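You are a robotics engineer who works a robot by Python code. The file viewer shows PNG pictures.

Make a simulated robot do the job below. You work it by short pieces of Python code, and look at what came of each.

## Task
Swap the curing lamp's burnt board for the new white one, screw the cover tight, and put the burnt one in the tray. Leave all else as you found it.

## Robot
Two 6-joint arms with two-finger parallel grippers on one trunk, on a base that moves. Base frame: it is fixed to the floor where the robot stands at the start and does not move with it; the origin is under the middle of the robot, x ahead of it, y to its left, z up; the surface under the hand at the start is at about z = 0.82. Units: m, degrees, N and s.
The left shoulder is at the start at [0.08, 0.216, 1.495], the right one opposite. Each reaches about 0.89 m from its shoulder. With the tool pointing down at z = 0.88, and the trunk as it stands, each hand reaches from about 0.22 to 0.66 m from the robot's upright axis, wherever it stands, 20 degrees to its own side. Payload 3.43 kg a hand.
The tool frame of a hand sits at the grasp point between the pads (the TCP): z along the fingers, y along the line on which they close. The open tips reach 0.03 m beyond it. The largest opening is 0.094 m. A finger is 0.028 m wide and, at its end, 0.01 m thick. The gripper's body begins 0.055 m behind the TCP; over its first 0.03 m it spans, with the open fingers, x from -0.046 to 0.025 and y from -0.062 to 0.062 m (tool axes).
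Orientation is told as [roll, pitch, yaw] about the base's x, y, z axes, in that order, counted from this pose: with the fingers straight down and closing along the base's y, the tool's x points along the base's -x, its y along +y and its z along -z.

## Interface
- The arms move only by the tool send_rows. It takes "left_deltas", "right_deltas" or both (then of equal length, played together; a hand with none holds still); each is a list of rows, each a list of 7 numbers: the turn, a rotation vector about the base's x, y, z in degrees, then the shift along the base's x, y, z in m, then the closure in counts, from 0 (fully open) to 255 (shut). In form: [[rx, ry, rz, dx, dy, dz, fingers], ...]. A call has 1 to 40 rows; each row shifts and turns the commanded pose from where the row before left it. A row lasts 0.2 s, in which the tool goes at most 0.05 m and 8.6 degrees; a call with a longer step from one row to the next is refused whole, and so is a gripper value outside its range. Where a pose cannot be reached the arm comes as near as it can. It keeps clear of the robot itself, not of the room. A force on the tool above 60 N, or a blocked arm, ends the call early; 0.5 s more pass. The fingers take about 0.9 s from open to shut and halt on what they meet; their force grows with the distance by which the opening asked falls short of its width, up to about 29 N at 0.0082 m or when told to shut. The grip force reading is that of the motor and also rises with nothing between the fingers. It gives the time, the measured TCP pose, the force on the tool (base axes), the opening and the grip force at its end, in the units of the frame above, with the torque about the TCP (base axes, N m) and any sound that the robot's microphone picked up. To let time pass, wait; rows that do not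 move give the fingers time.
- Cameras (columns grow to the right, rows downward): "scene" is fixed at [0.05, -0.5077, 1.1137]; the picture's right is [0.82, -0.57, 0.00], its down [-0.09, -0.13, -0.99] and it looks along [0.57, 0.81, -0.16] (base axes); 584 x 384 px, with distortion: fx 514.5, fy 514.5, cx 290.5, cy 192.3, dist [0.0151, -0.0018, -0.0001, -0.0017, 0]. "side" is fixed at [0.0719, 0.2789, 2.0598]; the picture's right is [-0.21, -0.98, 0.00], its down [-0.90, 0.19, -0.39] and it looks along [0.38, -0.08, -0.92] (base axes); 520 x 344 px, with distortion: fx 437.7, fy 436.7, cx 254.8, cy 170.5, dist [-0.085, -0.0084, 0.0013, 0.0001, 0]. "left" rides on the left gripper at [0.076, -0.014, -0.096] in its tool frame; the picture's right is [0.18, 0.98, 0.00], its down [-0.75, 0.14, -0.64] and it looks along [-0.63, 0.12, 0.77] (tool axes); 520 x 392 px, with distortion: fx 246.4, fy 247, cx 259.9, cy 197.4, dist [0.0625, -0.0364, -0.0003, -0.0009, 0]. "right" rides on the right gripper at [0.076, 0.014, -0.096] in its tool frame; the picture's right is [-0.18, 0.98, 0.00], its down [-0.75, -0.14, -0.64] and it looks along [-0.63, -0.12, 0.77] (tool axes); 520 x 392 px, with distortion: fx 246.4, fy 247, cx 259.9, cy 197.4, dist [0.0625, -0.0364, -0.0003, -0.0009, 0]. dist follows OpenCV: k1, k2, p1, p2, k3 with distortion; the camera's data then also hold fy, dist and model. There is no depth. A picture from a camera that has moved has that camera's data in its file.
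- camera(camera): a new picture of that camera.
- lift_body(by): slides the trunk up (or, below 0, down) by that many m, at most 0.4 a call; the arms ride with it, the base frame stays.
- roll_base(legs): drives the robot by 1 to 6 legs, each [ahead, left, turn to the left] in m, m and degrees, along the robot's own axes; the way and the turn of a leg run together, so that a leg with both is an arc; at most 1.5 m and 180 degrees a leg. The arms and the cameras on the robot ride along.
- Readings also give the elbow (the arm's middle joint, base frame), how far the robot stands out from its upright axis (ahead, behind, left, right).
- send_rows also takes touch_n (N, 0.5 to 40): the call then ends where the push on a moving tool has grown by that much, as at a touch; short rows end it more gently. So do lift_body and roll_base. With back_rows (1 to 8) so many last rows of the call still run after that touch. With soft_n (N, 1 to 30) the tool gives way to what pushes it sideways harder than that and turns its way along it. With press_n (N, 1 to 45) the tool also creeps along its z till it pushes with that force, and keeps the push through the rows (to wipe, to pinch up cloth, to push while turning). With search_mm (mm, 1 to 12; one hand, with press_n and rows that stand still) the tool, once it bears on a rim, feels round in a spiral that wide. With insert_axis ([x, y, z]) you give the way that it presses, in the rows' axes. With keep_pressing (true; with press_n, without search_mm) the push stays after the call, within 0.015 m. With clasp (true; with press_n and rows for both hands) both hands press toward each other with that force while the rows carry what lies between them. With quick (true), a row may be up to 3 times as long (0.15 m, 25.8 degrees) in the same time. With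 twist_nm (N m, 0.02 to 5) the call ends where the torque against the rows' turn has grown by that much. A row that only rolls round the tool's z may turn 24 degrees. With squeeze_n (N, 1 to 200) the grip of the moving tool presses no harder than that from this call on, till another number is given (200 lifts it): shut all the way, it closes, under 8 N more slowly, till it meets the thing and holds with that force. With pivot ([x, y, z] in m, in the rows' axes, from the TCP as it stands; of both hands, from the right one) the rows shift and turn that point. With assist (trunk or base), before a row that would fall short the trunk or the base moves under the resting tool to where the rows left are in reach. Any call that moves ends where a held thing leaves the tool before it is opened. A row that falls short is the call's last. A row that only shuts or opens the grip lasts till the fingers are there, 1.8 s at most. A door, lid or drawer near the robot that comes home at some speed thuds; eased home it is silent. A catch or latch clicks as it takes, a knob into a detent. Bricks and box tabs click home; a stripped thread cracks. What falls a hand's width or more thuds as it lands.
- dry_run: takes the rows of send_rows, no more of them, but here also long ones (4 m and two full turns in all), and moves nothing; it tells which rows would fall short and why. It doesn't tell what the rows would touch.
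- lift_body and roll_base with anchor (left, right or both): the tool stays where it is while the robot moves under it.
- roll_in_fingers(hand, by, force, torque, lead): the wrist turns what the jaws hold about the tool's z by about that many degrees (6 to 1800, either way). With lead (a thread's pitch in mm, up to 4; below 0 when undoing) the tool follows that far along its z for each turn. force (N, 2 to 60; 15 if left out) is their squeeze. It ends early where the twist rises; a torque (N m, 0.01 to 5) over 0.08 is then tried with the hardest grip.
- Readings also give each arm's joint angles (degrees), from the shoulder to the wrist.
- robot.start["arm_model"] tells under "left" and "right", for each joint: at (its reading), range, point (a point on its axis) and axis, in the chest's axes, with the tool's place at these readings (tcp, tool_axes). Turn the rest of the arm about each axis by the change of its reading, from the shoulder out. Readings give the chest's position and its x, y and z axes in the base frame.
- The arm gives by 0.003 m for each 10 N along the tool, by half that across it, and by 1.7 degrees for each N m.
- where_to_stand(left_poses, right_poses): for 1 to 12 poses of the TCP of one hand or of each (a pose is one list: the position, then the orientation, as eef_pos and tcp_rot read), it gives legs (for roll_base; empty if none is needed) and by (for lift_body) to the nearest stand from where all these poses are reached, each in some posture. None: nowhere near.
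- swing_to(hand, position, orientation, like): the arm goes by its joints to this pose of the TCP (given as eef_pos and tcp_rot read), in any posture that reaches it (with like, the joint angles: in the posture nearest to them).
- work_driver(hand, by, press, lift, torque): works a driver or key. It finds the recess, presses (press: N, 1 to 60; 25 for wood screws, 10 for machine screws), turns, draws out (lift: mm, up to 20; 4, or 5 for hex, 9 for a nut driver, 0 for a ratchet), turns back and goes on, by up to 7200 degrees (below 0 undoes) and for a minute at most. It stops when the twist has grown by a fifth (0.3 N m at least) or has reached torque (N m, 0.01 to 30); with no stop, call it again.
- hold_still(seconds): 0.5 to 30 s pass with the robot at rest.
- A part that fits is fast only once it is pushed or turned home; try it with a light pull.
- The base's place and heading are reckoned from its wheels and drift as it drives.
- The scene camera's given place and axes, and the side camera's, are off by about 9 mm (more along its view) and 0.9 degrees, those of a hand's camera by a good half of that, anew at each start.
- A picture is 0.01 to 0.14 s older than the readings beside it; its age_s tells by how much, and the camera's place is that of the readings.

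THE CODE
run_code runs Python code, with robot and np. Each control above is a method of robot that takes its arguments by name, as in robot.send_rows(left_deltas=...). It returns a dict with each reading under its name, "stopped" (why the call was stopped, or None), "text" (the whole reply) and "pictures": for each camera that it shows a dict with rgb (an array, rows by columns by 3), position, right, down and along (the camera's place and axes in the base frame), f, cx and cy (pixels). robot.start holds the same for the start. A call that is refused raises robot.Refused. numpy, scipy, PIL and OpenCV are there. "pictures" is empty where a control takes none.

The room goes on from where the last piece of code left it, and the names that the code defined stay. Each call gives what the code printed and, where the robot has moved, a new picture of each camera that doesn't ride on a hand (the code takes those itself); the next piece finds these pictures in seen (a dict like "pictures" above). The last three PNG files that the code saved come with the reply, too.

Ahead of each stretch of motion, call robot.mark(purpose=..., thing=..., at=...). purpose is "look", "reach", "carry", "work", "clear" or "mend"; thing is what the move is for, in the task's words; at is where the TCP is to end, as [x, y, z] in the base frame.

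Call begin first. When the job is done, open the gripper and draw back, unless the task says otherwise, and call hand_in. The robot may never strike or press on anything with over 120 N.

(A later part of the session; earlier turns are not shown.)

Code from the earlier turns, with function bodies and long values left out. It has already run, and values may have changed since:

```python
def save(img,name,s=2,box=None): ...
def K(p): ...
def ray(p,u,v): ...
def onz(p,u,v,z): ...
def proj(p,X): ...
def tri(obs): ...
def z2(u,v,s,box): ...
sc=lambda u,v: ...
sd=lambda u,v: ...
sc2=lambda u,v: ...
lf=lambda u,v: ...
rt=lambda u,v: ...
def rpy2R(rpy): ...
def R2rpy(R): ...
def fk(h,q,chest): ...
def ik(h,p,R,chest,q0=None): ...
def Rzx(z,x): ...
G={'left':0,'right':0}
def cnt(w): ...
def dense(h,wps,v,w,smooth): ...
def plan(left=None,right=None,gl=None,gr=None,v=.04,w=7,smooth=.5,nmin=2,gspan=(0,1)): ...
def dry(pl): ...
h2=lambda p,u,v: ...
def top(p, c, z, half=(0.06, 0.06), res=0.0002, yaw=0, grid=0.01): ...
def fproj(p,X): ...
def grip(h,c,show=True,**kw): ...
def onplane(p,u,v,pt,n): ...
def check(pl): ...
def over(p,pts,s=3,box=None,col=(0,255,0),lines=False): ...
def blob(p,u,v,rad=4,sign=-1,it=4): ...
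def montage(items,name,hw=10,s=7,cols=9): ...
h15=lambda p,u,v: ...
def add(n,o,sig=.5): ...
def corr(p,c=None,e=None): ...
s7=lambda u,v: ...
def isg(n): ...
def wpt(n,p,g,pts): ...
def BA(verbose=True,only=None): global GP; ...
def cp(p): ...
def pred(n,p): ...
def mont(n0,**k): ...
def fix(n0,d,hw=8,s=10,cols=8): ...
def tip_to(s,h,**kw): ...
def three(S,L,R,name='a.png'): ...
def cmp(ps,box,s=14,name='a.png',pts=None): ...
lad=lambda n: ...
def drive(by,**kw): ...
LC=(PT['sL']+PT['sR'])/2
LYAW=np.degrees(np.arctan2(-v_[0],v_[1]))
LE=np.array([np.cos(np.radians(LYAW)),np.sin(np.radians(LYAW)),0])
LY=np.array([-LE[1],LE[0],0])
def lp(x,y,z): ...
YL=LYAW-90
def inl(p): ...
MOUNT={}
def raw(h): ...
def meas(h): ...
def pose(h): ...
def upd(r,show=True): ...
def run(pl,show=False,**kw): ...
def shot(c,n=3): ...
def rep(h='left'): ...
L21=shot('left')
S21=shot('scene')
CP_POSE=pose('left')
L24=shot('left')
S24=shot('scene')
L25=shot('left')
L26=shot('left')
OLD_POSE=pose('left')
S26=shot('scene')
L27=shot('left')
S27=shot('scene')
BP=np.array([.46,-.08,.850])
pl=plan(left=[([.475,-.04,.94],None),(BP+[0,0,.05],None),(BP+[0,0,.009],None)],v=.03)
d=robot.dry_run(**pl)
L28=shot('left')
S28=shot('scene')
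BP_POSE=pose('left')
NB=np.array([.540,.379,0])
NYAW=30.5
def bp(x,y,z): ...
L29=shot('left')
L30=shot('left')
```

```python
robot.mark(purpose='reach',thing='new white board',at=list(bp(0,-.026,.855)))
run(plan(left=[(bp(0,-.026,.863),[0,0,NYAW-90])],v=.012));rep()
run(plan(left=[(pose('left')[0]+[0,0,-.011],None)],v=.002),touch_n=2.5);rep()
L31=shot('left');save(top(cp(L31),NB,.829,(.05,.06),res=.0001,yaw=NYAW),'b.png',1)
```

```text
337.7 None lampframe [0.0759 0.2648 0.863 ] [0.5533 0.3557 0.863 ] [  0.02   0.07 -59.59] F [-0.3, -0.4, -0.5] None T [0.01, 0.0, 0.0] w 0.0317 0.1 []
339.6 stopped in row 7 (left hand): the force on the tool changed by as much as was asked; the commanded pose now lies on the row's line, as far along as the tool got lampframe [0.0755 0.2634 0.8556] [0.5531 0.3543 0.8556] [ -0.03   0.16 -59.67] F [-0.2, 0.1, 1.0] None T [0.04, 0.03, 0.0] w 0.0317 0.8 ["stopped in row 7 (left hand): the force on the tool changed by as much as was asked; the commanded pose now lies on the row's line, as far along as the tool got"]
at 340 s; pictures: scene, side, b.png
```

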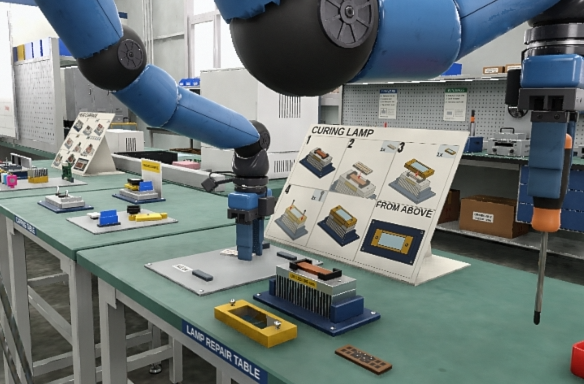

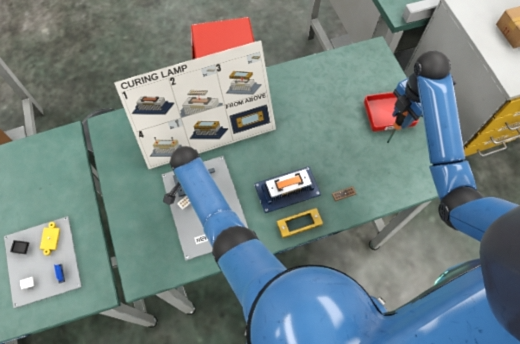

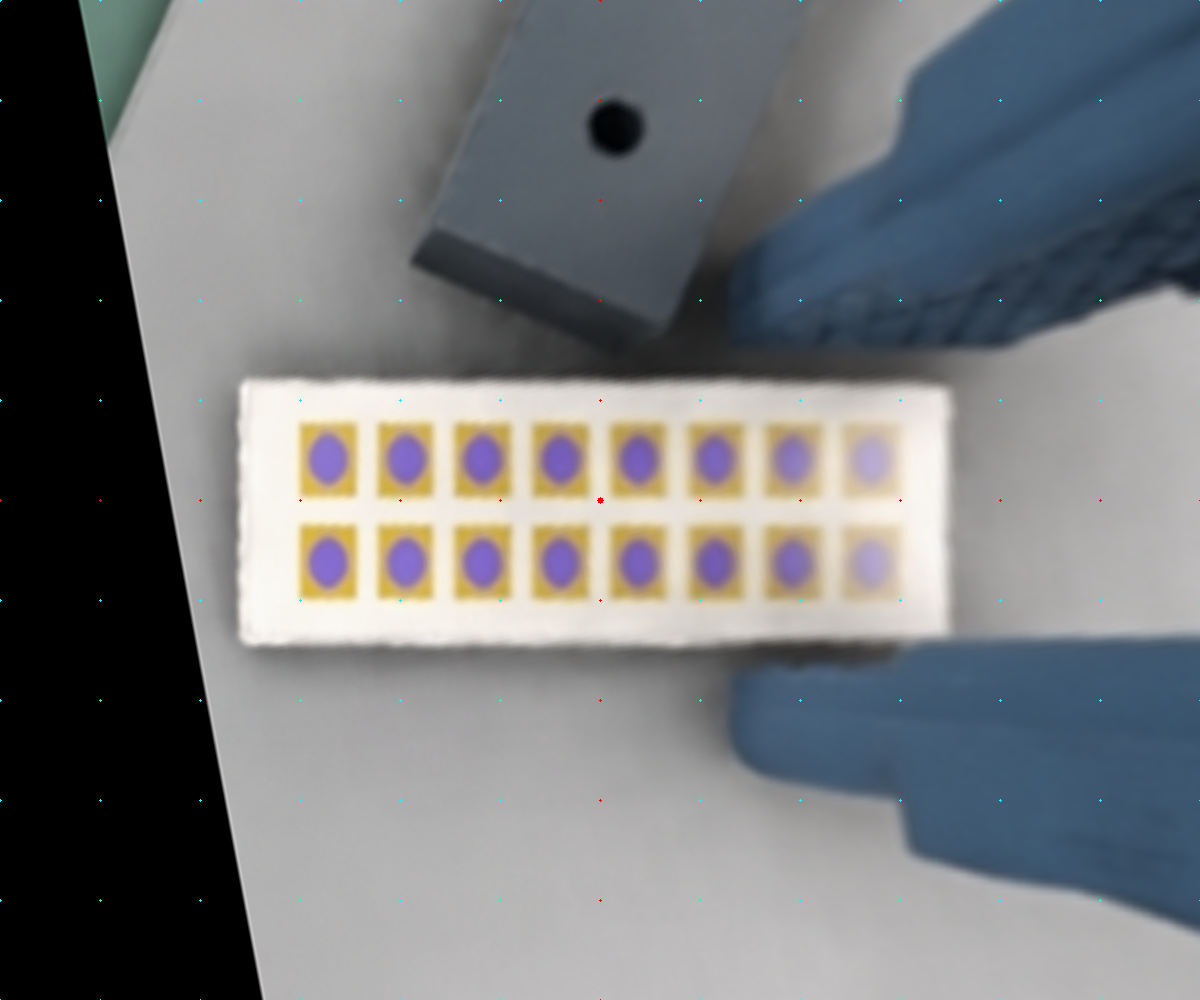

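```python
bx=bp(1,0,0)-bp(0,0,0);by=bp(0,1,0)-bp(0,0,0);p0,_=pose('left');dy=-(p0-NB)@by;print(dy)
robot.mark(purpose='work',thing='new white board, slid clear of the screw block',at=list(p0-.02*bx))
run({'left_deltas':[[0,0,0,0,0,.0004,G['left']],[0,0,0,0,0,0,255]]},squeeze_n=10);rep()
run(plan(left=[(pose('left')[0]-.02*bx,None)],v=.01));rep()
robot.mark(purpose='reach',thing='new white board',at=list(p0-.02*bx+dy*by))
grip('left',cnt(.034),False)
run(plan(left=[(pose('left')[0]+dy*by,None)],v=.01));rep()
L32=shot('left')
def toolview(p,zt,half=(.025,.06),res=.0001):
    t,R=p['poses'][p['cam']];q=corr(p);M=MOUNT[p['cam']];q=dict(p);Rf=rpy2R([0,0,-90]);q['position']=Rf@M[0];q['right'],q['down'],q['along']=(Rf@M[1]).T
    return top(corr(q),(0,0),-zt,half,res)
save(np.vstack([toolview(L26,.0262),toolview(L32,.0262)]),'b.png',1)
```

```text
0.02793225624063291
340.9 None lampframe [0.0755 0.2634 0.856 ] [0.5531 0.3542 0.856 ] [ -0.03   0.15 -59.6 ] F [0.7, 0.7, 1.0] None T [0.02, 0.0, 0.02] w 0.0255 7.9 []
342.0 None lampframe [0.0569 0.256  0.8563] [0.5355 0.3447 0.8563] [ -0.02   0.14 -59.58] F [0.4, -0.3, 1.4] None T [0.0, 0.02, -0.02] w 0.0255 8.1 []
344.0 None lampframe [0.0459 0.2824 0.8564] [0.5214 0.3695 0.8564] [ -0.01   0.13 -59.56] F [0.7, 0.3, 0.5] None T [-0.01, 0.0, 0.0] w 0.0336 0.1 []
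at 344 s; pictures: scene, side, b.png
```

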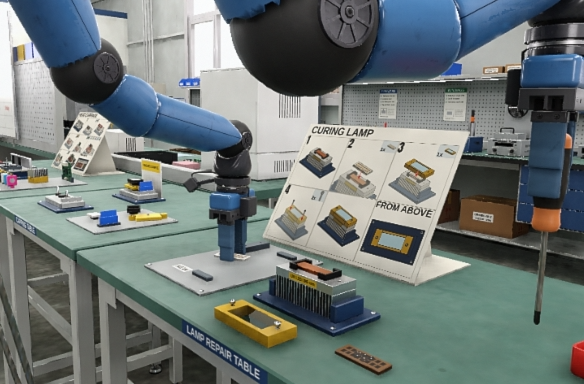

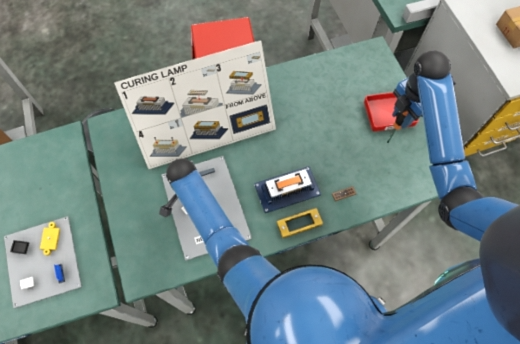

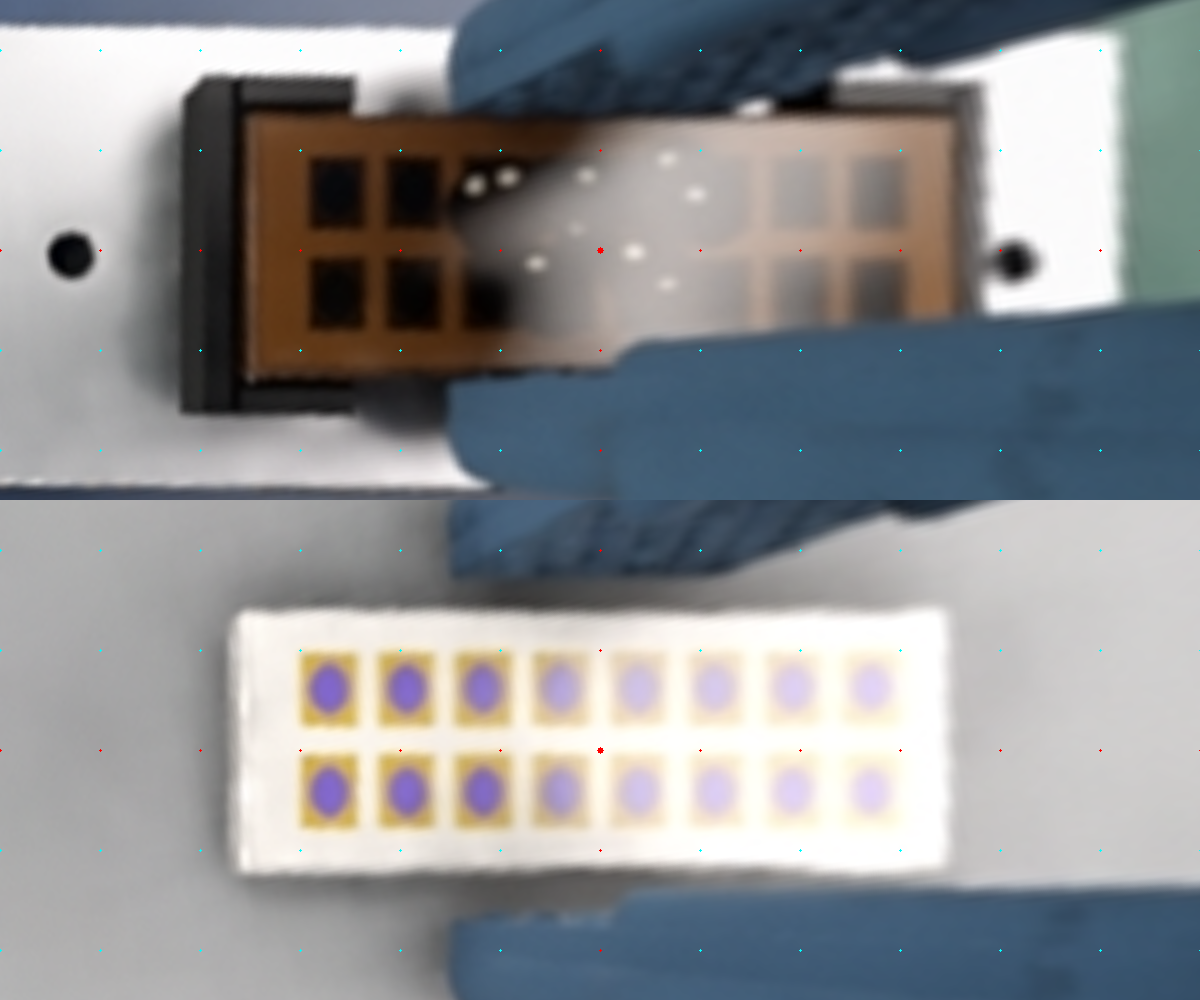

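```python
grip('left',255,False,squeeze_n=10);rep();p0,_=pose('left')
robot.mark(purpose='carry',thing='new white board',at=list(lp(0,-.0007,.915)))
run(plan(left=[(p0+[0,0,.06],None),(lp(.02,.16,.945),[0,0,-70]),(lp(0,0,.945),[0,0,YL]),(lp(0,-.0007,.922),None)],v=.03));rep()
L33=shot('left');S33=shot('scene')
save(np.vstack([toolview(L26,.0262),toolview(L33,.0262)]),'b.png',1)
HZ=.8795
def holes(p,z=HZ):
    out=[]
    for y in(.051,-.051):
        u,v=fproj(cp(p),lp(0,y,z))[0];_,u,v=blob(p,u,v,8 if y>0 else 4);out.append(inl(onz(cp(p),u,v,z)))
    return np.array(out)
for p in (L24,L25,L26,L29,L33): print(inl(p['poses']['left'][0]),holes(p)[:,:2].ravel())
cmp([S26,S33],(275,225,355,295),9)
```

```text
345.8 None lampframe [0.046  0.2826 0.8564] [0.5214 0.3697 0.8564] [ -0.02   0.14 -59.55] F [-0.4, -0.2, 0.1] [-0.04, -0.05, -0.04] T [-0.05, -0.01, 0.04] w 0.0253 8.2 []
349.9 None lampframe [ 0.0003 -0.0016  0.9229] [0.511  0.082  0.9229] [  0.17   0.09 -82.75] F [0.8, -0.5, 0.2] None T [-0.02, 0.0, -0.02] w 0.0253 8.9 []
[0.0002 0.0001 0.9448] [ 0.0002  0.0519 -0.0001 -0.0489]
[-0.0002  0.0001  0.9149] [ 0.0003  0.0519 -0.0004 -0.0488]
[-0.0002  0.0001  0.915 ] [ 0.0003  0.0516 -0.0001 -0.0491]
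[0.0004 0.0002 0.9445] [-0.0004  0.0518 -0.0005 -0.0497]
[ 0.0003 -0.0016  0.9229] [ 0.0001  0.0522 -0.0003 -0.0515]
at 350 s; pictures: scene, side, b.png, a.png
```

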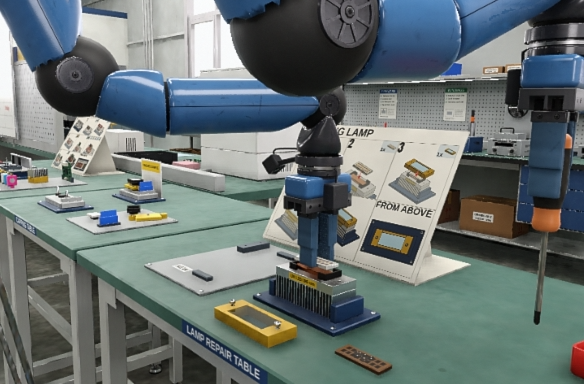

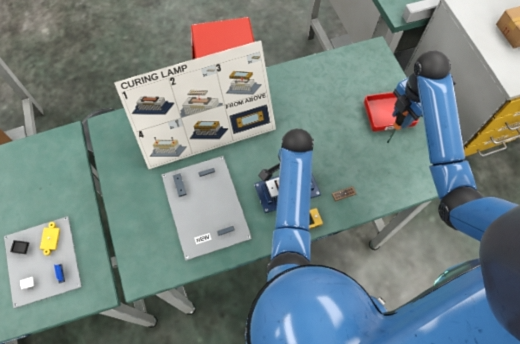

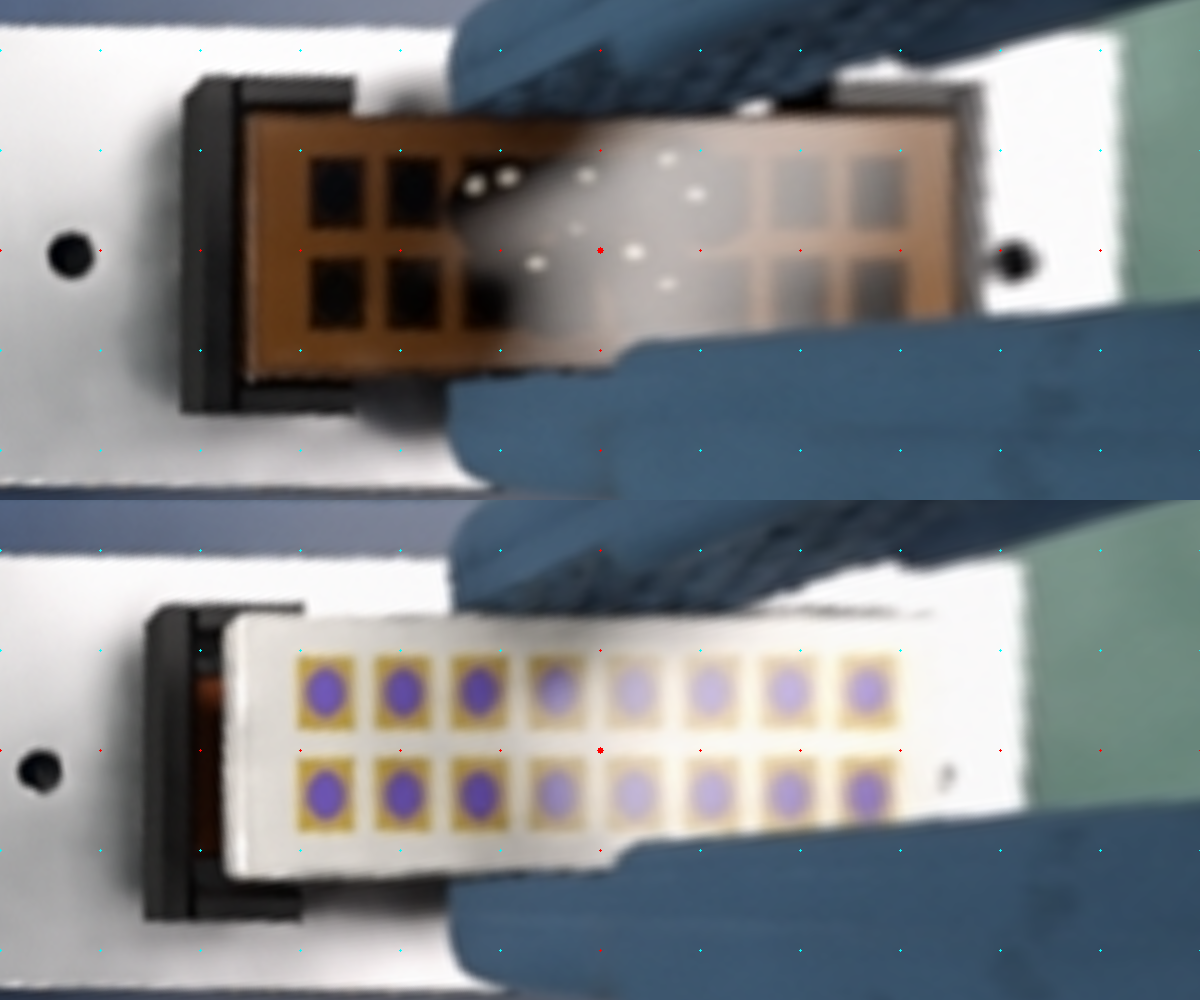

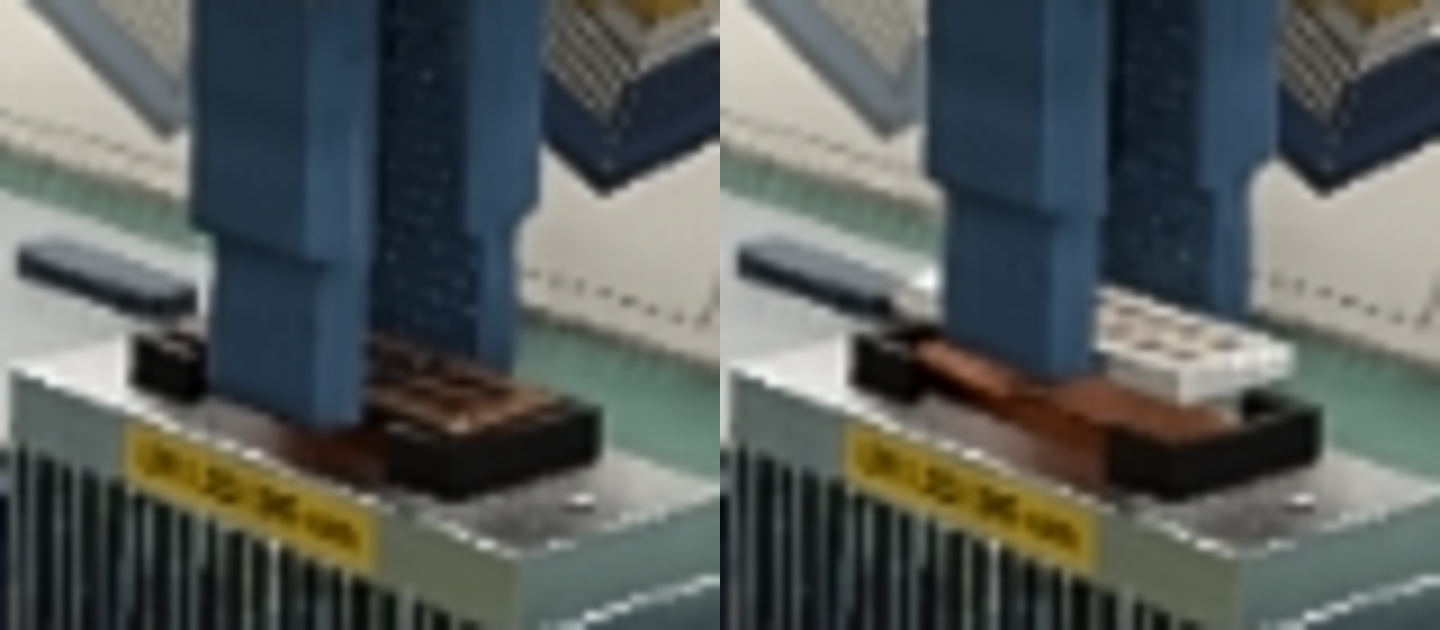

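```python
p0,_=pose('left');p1=p0-.0008*LE+.0012*LY
run(plan(left=[(p1+[0,0,-.002],None),(p1+[0,0,-.011],None)],v=.0018,smooth=.2),touch_n=3);rep()
L34=shot('left');S34=shot('scene')
save(np.vstack([toolview(L26,.0262),toolview(L34,.0262)]),'b.png',1);cmp([S26,S34],(275,225,355,295),9)
```

```text
351.8 stopped in row 7 (left hand): the force on the tool changed by as much as was asked; the commanded pose now lies on the row's line, as far along as the tool got lampframe [-0.0002 -0.0004  0.9165] [0.5103 0.0831 0.9165] [  0.18   0.02 -82.7 ] F [-0.1, 0.5, -0.8] None T [0.0, 0.0, 0.01] w 0.0253 8.9 ["stopped in row 7 (left hand): the force on the tool changed by as much as was asked; the commanded pose now lies on the row's line, as far along as the tool got"]
at 352 s; pictures: scene, side, b.png, a.png
```

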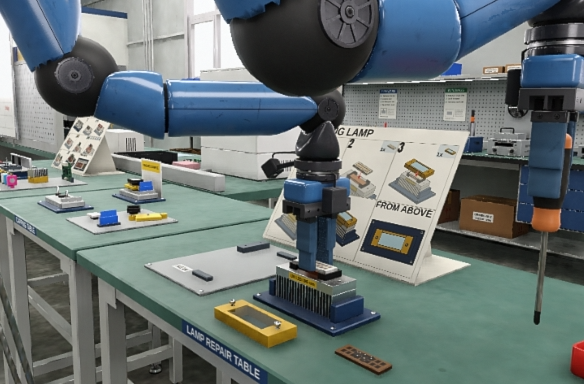

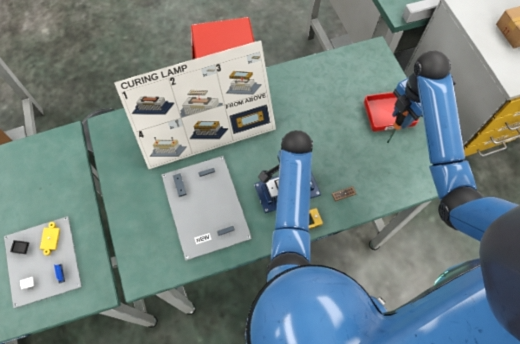

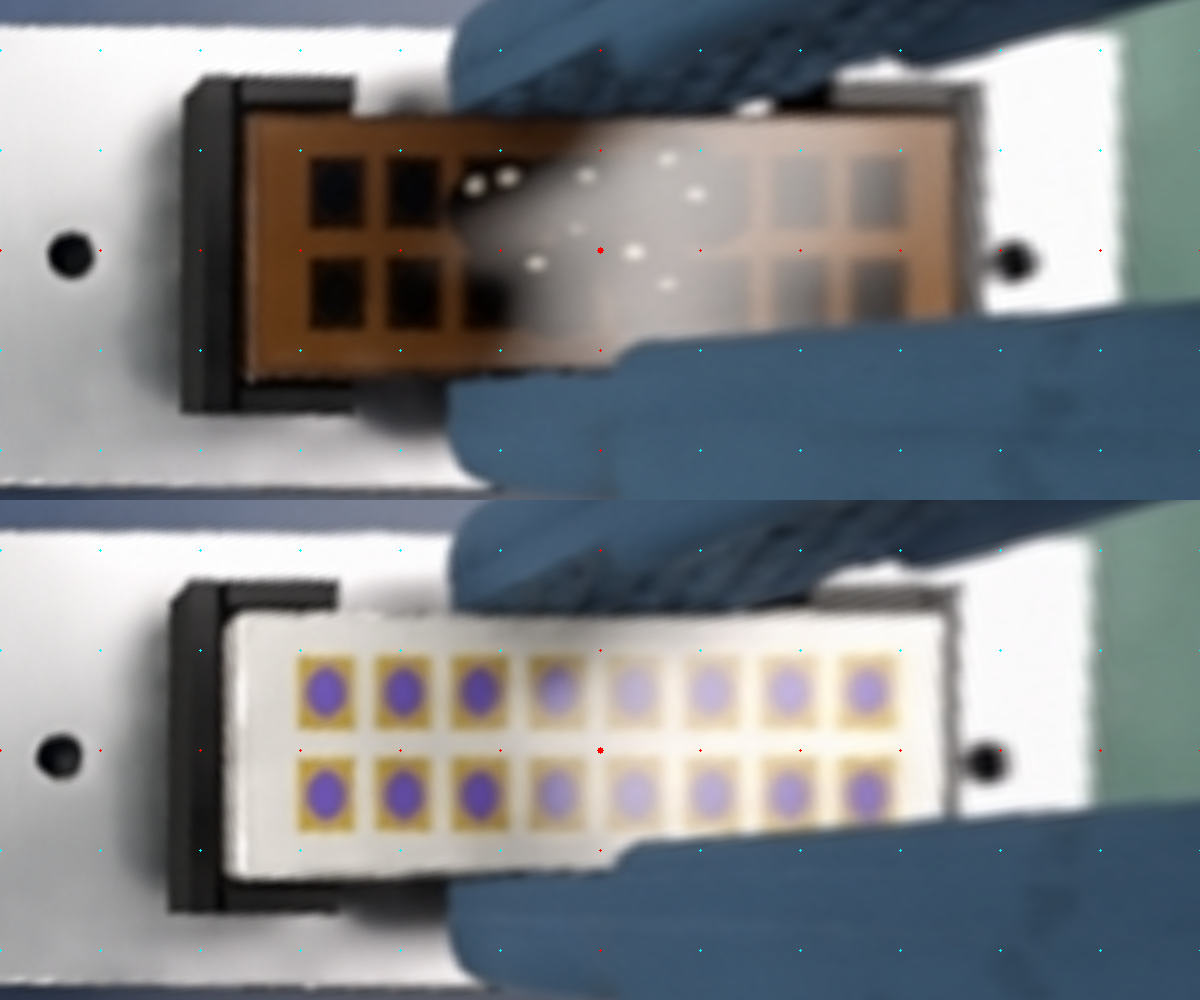

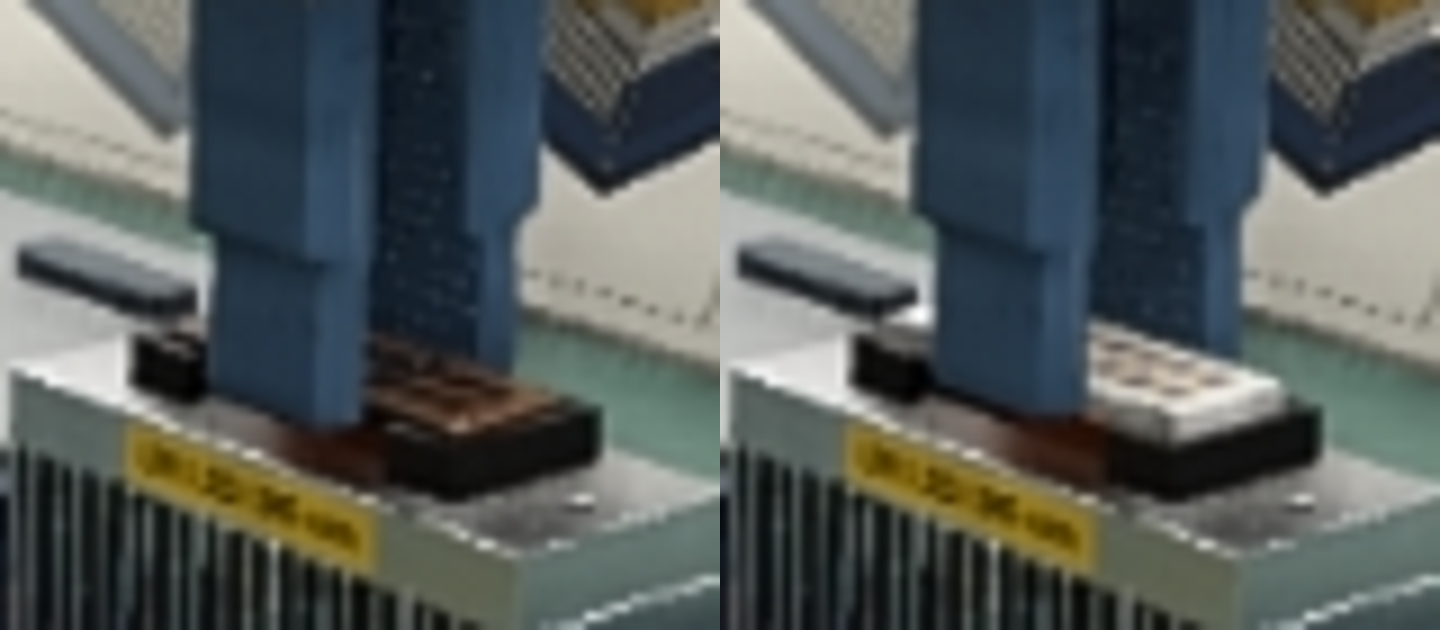

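```python
robot.mark(purpose='work',thing='new white board, pressed home',at=list(lp(0,0,.9145)))
run({'left_deltas':[[0,0,0,0,0,-.001,255]]*2+[[0,0,0,0,0,0,255]]*3});rep()
L35=shot('left');S35=shot('scene')
save(np.vstack([toolview(L26,.0262),toolview(L35,.0262)]),'b.png',1);cmp([S26,S35],(275,225,355,295),9)
```

```text
352.9 None lampframe [-0.0005 -0.0006  0.9147] [0.51   0.0829 0.9147] [  0.24  -0.   -82.73] F [1.4, -2.6, -0.1] [0.8, -1.43, -0.25] T [-0.05, -0.02, -0.07] w 0.0253 8.7 []
at 353 s; pictures: scene, side, b.png, a.png
```

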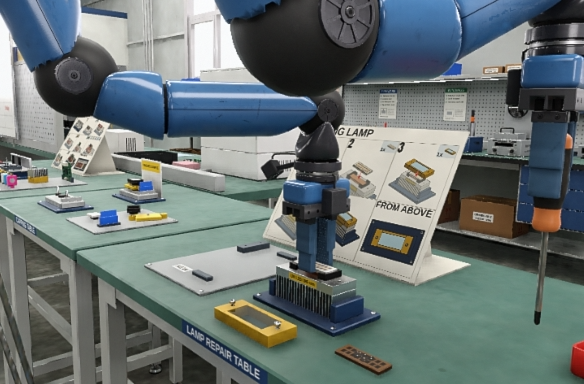

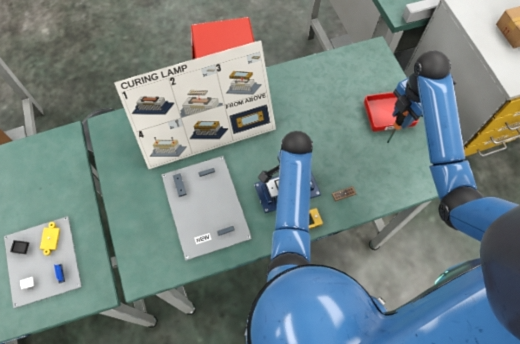

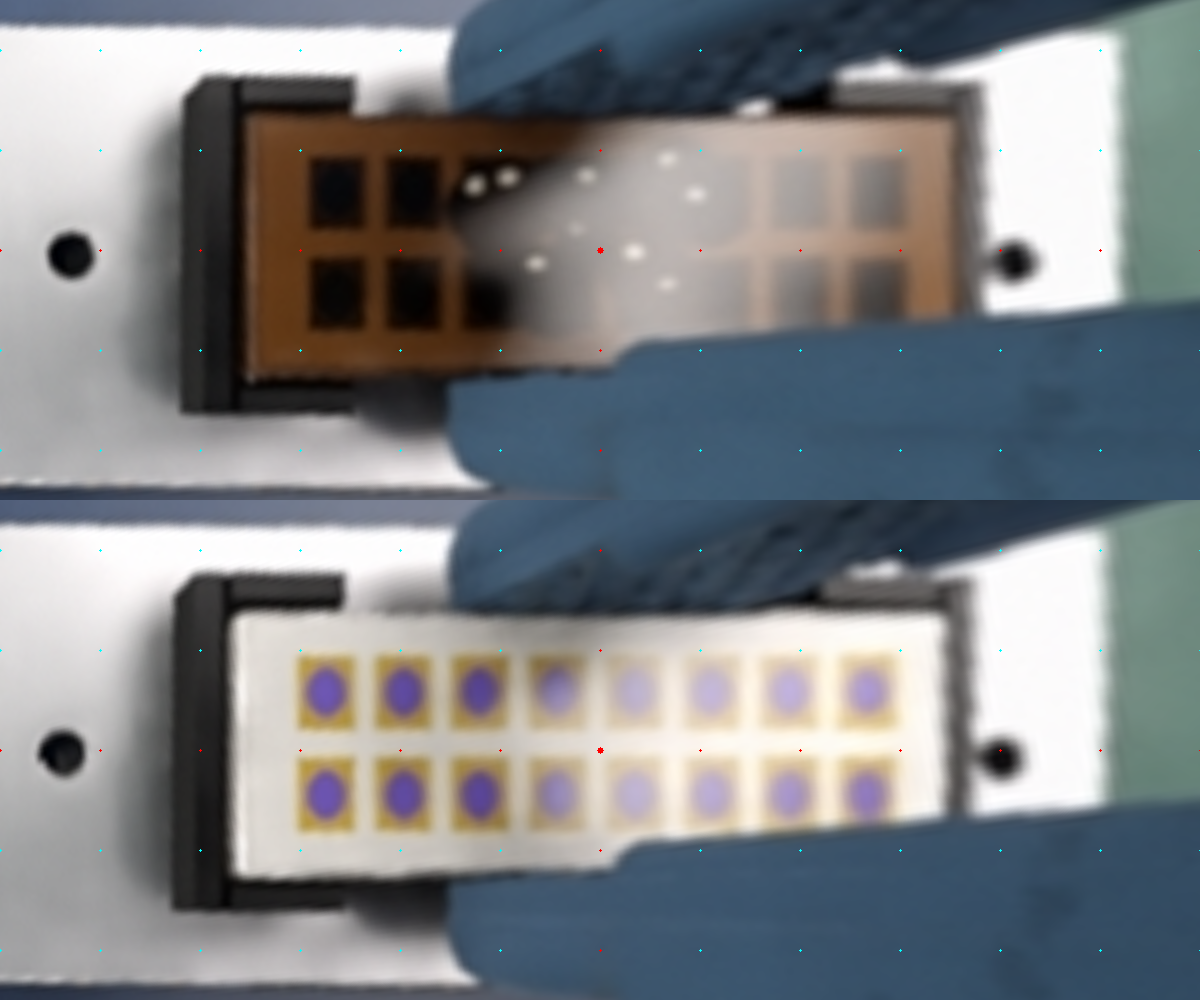

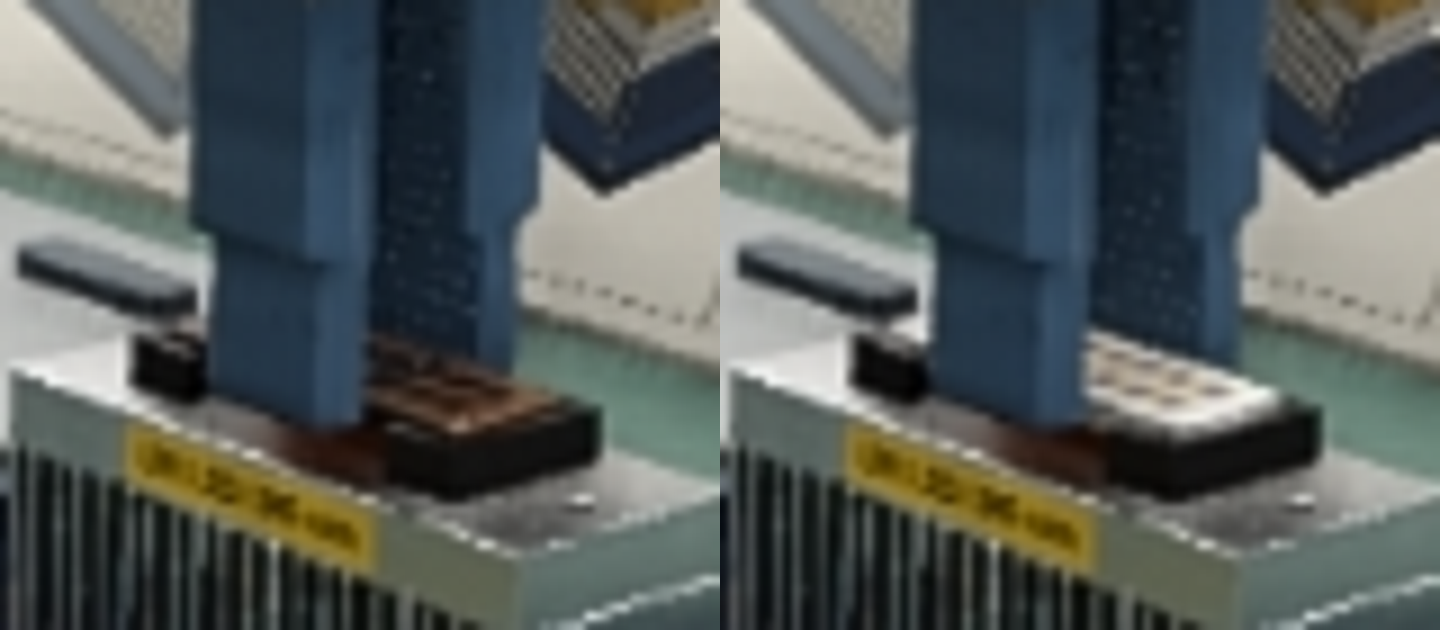

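```python
run({'left_deltas':[[0,0,0,.0001,-.0002,-.0013,255]]+[[0,0,0,0,0,0,255]]*3});rep()
robot.mark(purpose='clear',thing='new white board',at=list(lp(0,0,.945)))
grip('left',cnt(.036),False)
run(plan(left=[(lp(0,0,.9448),None)],v=.02,gl=cnt(.05)));rep()
L36=shot('left');S36=shot('scene')
save(np.vstack([top(cp(p),LC,.8888,(.025,.06),res=.0001,yaw=LYAW) for p in (L24,L36)]),'b.png',1);cmp([S24,S36],(275,235,355,305),9)
save(top(cp(L36),CP_POSE[0],.835,(.035,.08),res=.000125,yaw=LYAW),'c.png',1)
```

```text
353.8 None lampframe [-0.0001 -0.0005  0.914 ] [0.5104 0.0831 0.914 ] [  0.23   0.01 -82.73] F [0.2, -0.4, 2.1] [0.15, -0.32, 2.39] T [-0.01, 0.03, -0.02] w 0.0253 8.9 []
355.9 None lampframe [0.0002 0.0003 0.9449] [0.5106 0.0839 0.9449] [  0.23   0.05 -82.72] F [-0.7, 0.3, 0.1] None T [0.05, 0.0, -0.02] w 0.0486 0.0 []
at 356 s; pictures: scene, side, b.png, a.png, c.png
```

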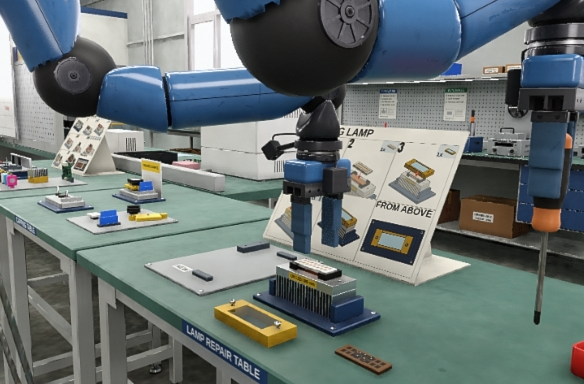

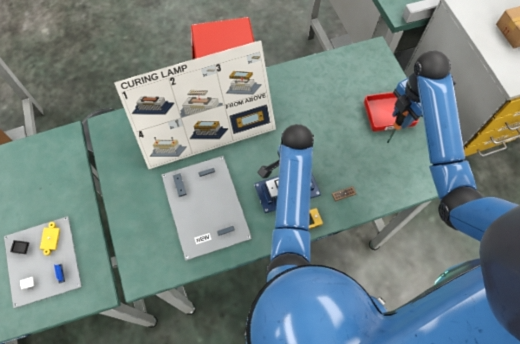

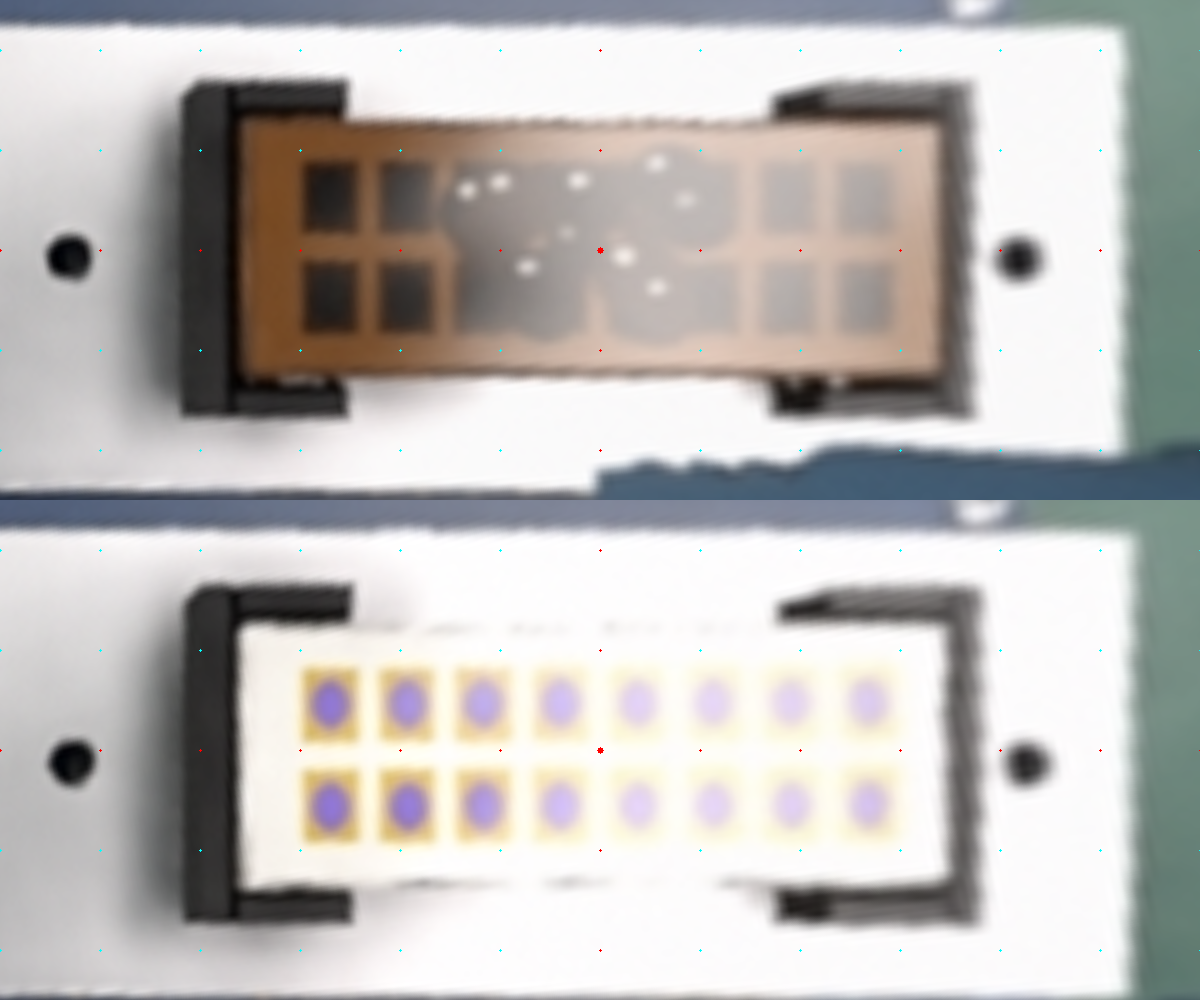

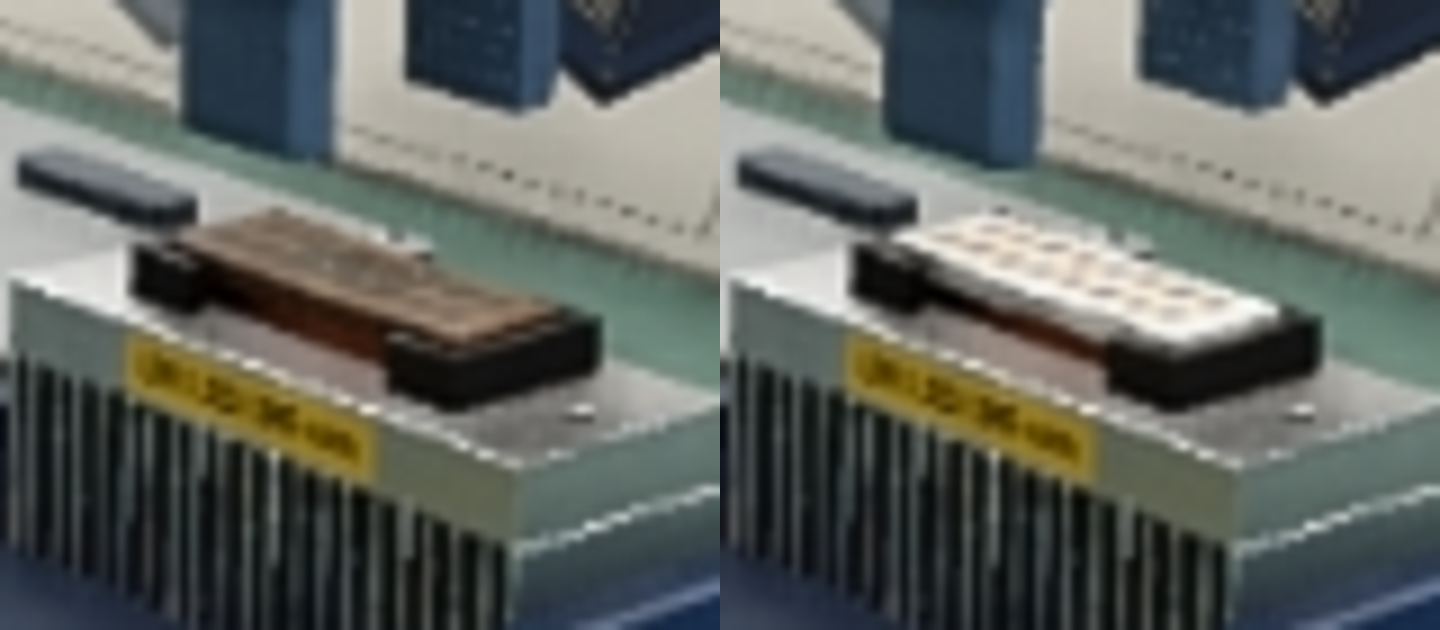

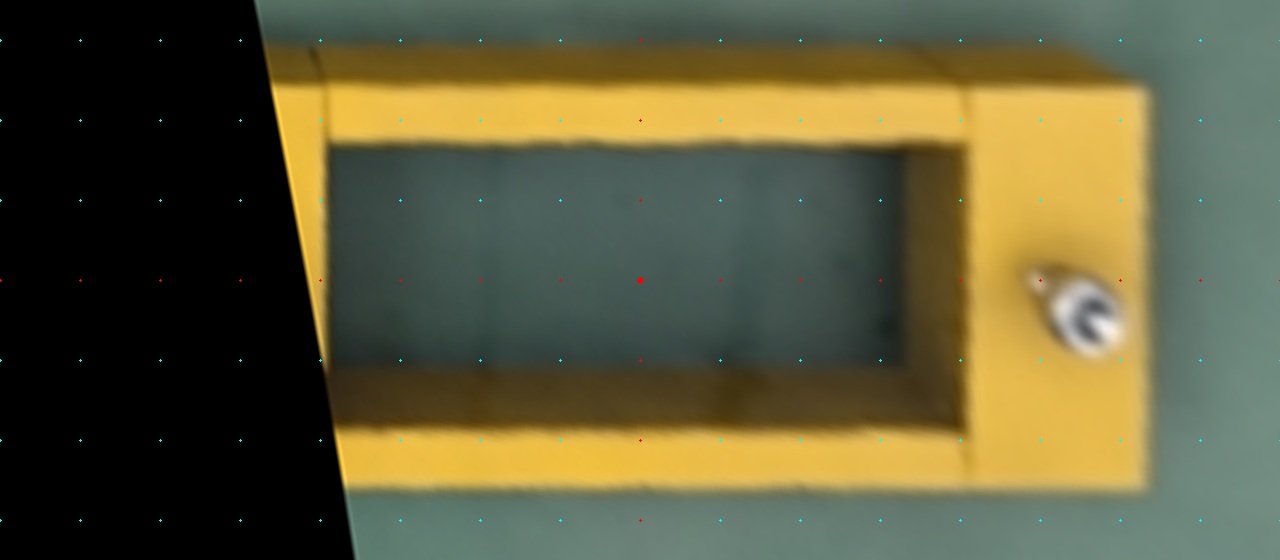

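```python
cpp=CP_POSE[0]+[0,0,.0003]
robot.mark(purpose='reach',thing='cover',at=list(cpp))
run(plan(left=[(lp(-.075,.004,.943),None),(cpp+[0,0,.06],[0,0,YL]),(cpp,None)],v=.028,gl=cnt(.066),gspan=(0,.5)));rep()
grip('left',255,False,squeeze_n=15);rep();L37=shot('left')
robot.mark(purpose='carry',thing='cover',at=list(lp(0,0,.9135)))
run(plan(left=[(cpp+[0,0,.07],None),(lp(-.09,.004,.948),None),(lp(0,0,.9409),[0,0,YL])],v=.025));rep()
L38=shot('left');S38=shot('scene')
save(np.vstack([toolview(p,.0191,(.032,.075),.000125) for p in (L21,L38)]),'b.png',1);cmp([S21,S38],(270,215,365,295),8)
save(np.vstack([top(cp(p),LC,HZ,(.032,.075),res=.000125,yaw=LYAW) for p in (L21,L38)]),'c.png',1)
```

```text
358.1 None lampframe [-0.1114  0.005   0.8532] [0.3992 0.0749 0.8532] [ -0.21   0.01 -83.06] F [1.1, -0.1, -0.4] None T [-0.01, 0.04, 0.01] w 0.0663 0.0 []
359.5 None lampframe [-0.1115  0.0051  0.854 ] [0.3992 0.075  0.854 ] [ -0.24   0.01 -83.07] F [-1.0, 0.4, 1.0] [-0.03, -0.03, 0.46] T [-0.12, 0.01, -0.03] w 0.0494 14.6 []
361.9 None lampframe [ 0.0002 -0.0002  0.941 ] [0.5107 0.0834 0.941 ] [  0.05   0.06 -83.  ] F [-0.3, -0.5, -1.8] None T [-0.04, -0.02, -0.03] w 0.0494 13.8 []
at 362 s; pictures: scene, side, b.png, a.png, c.png
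```

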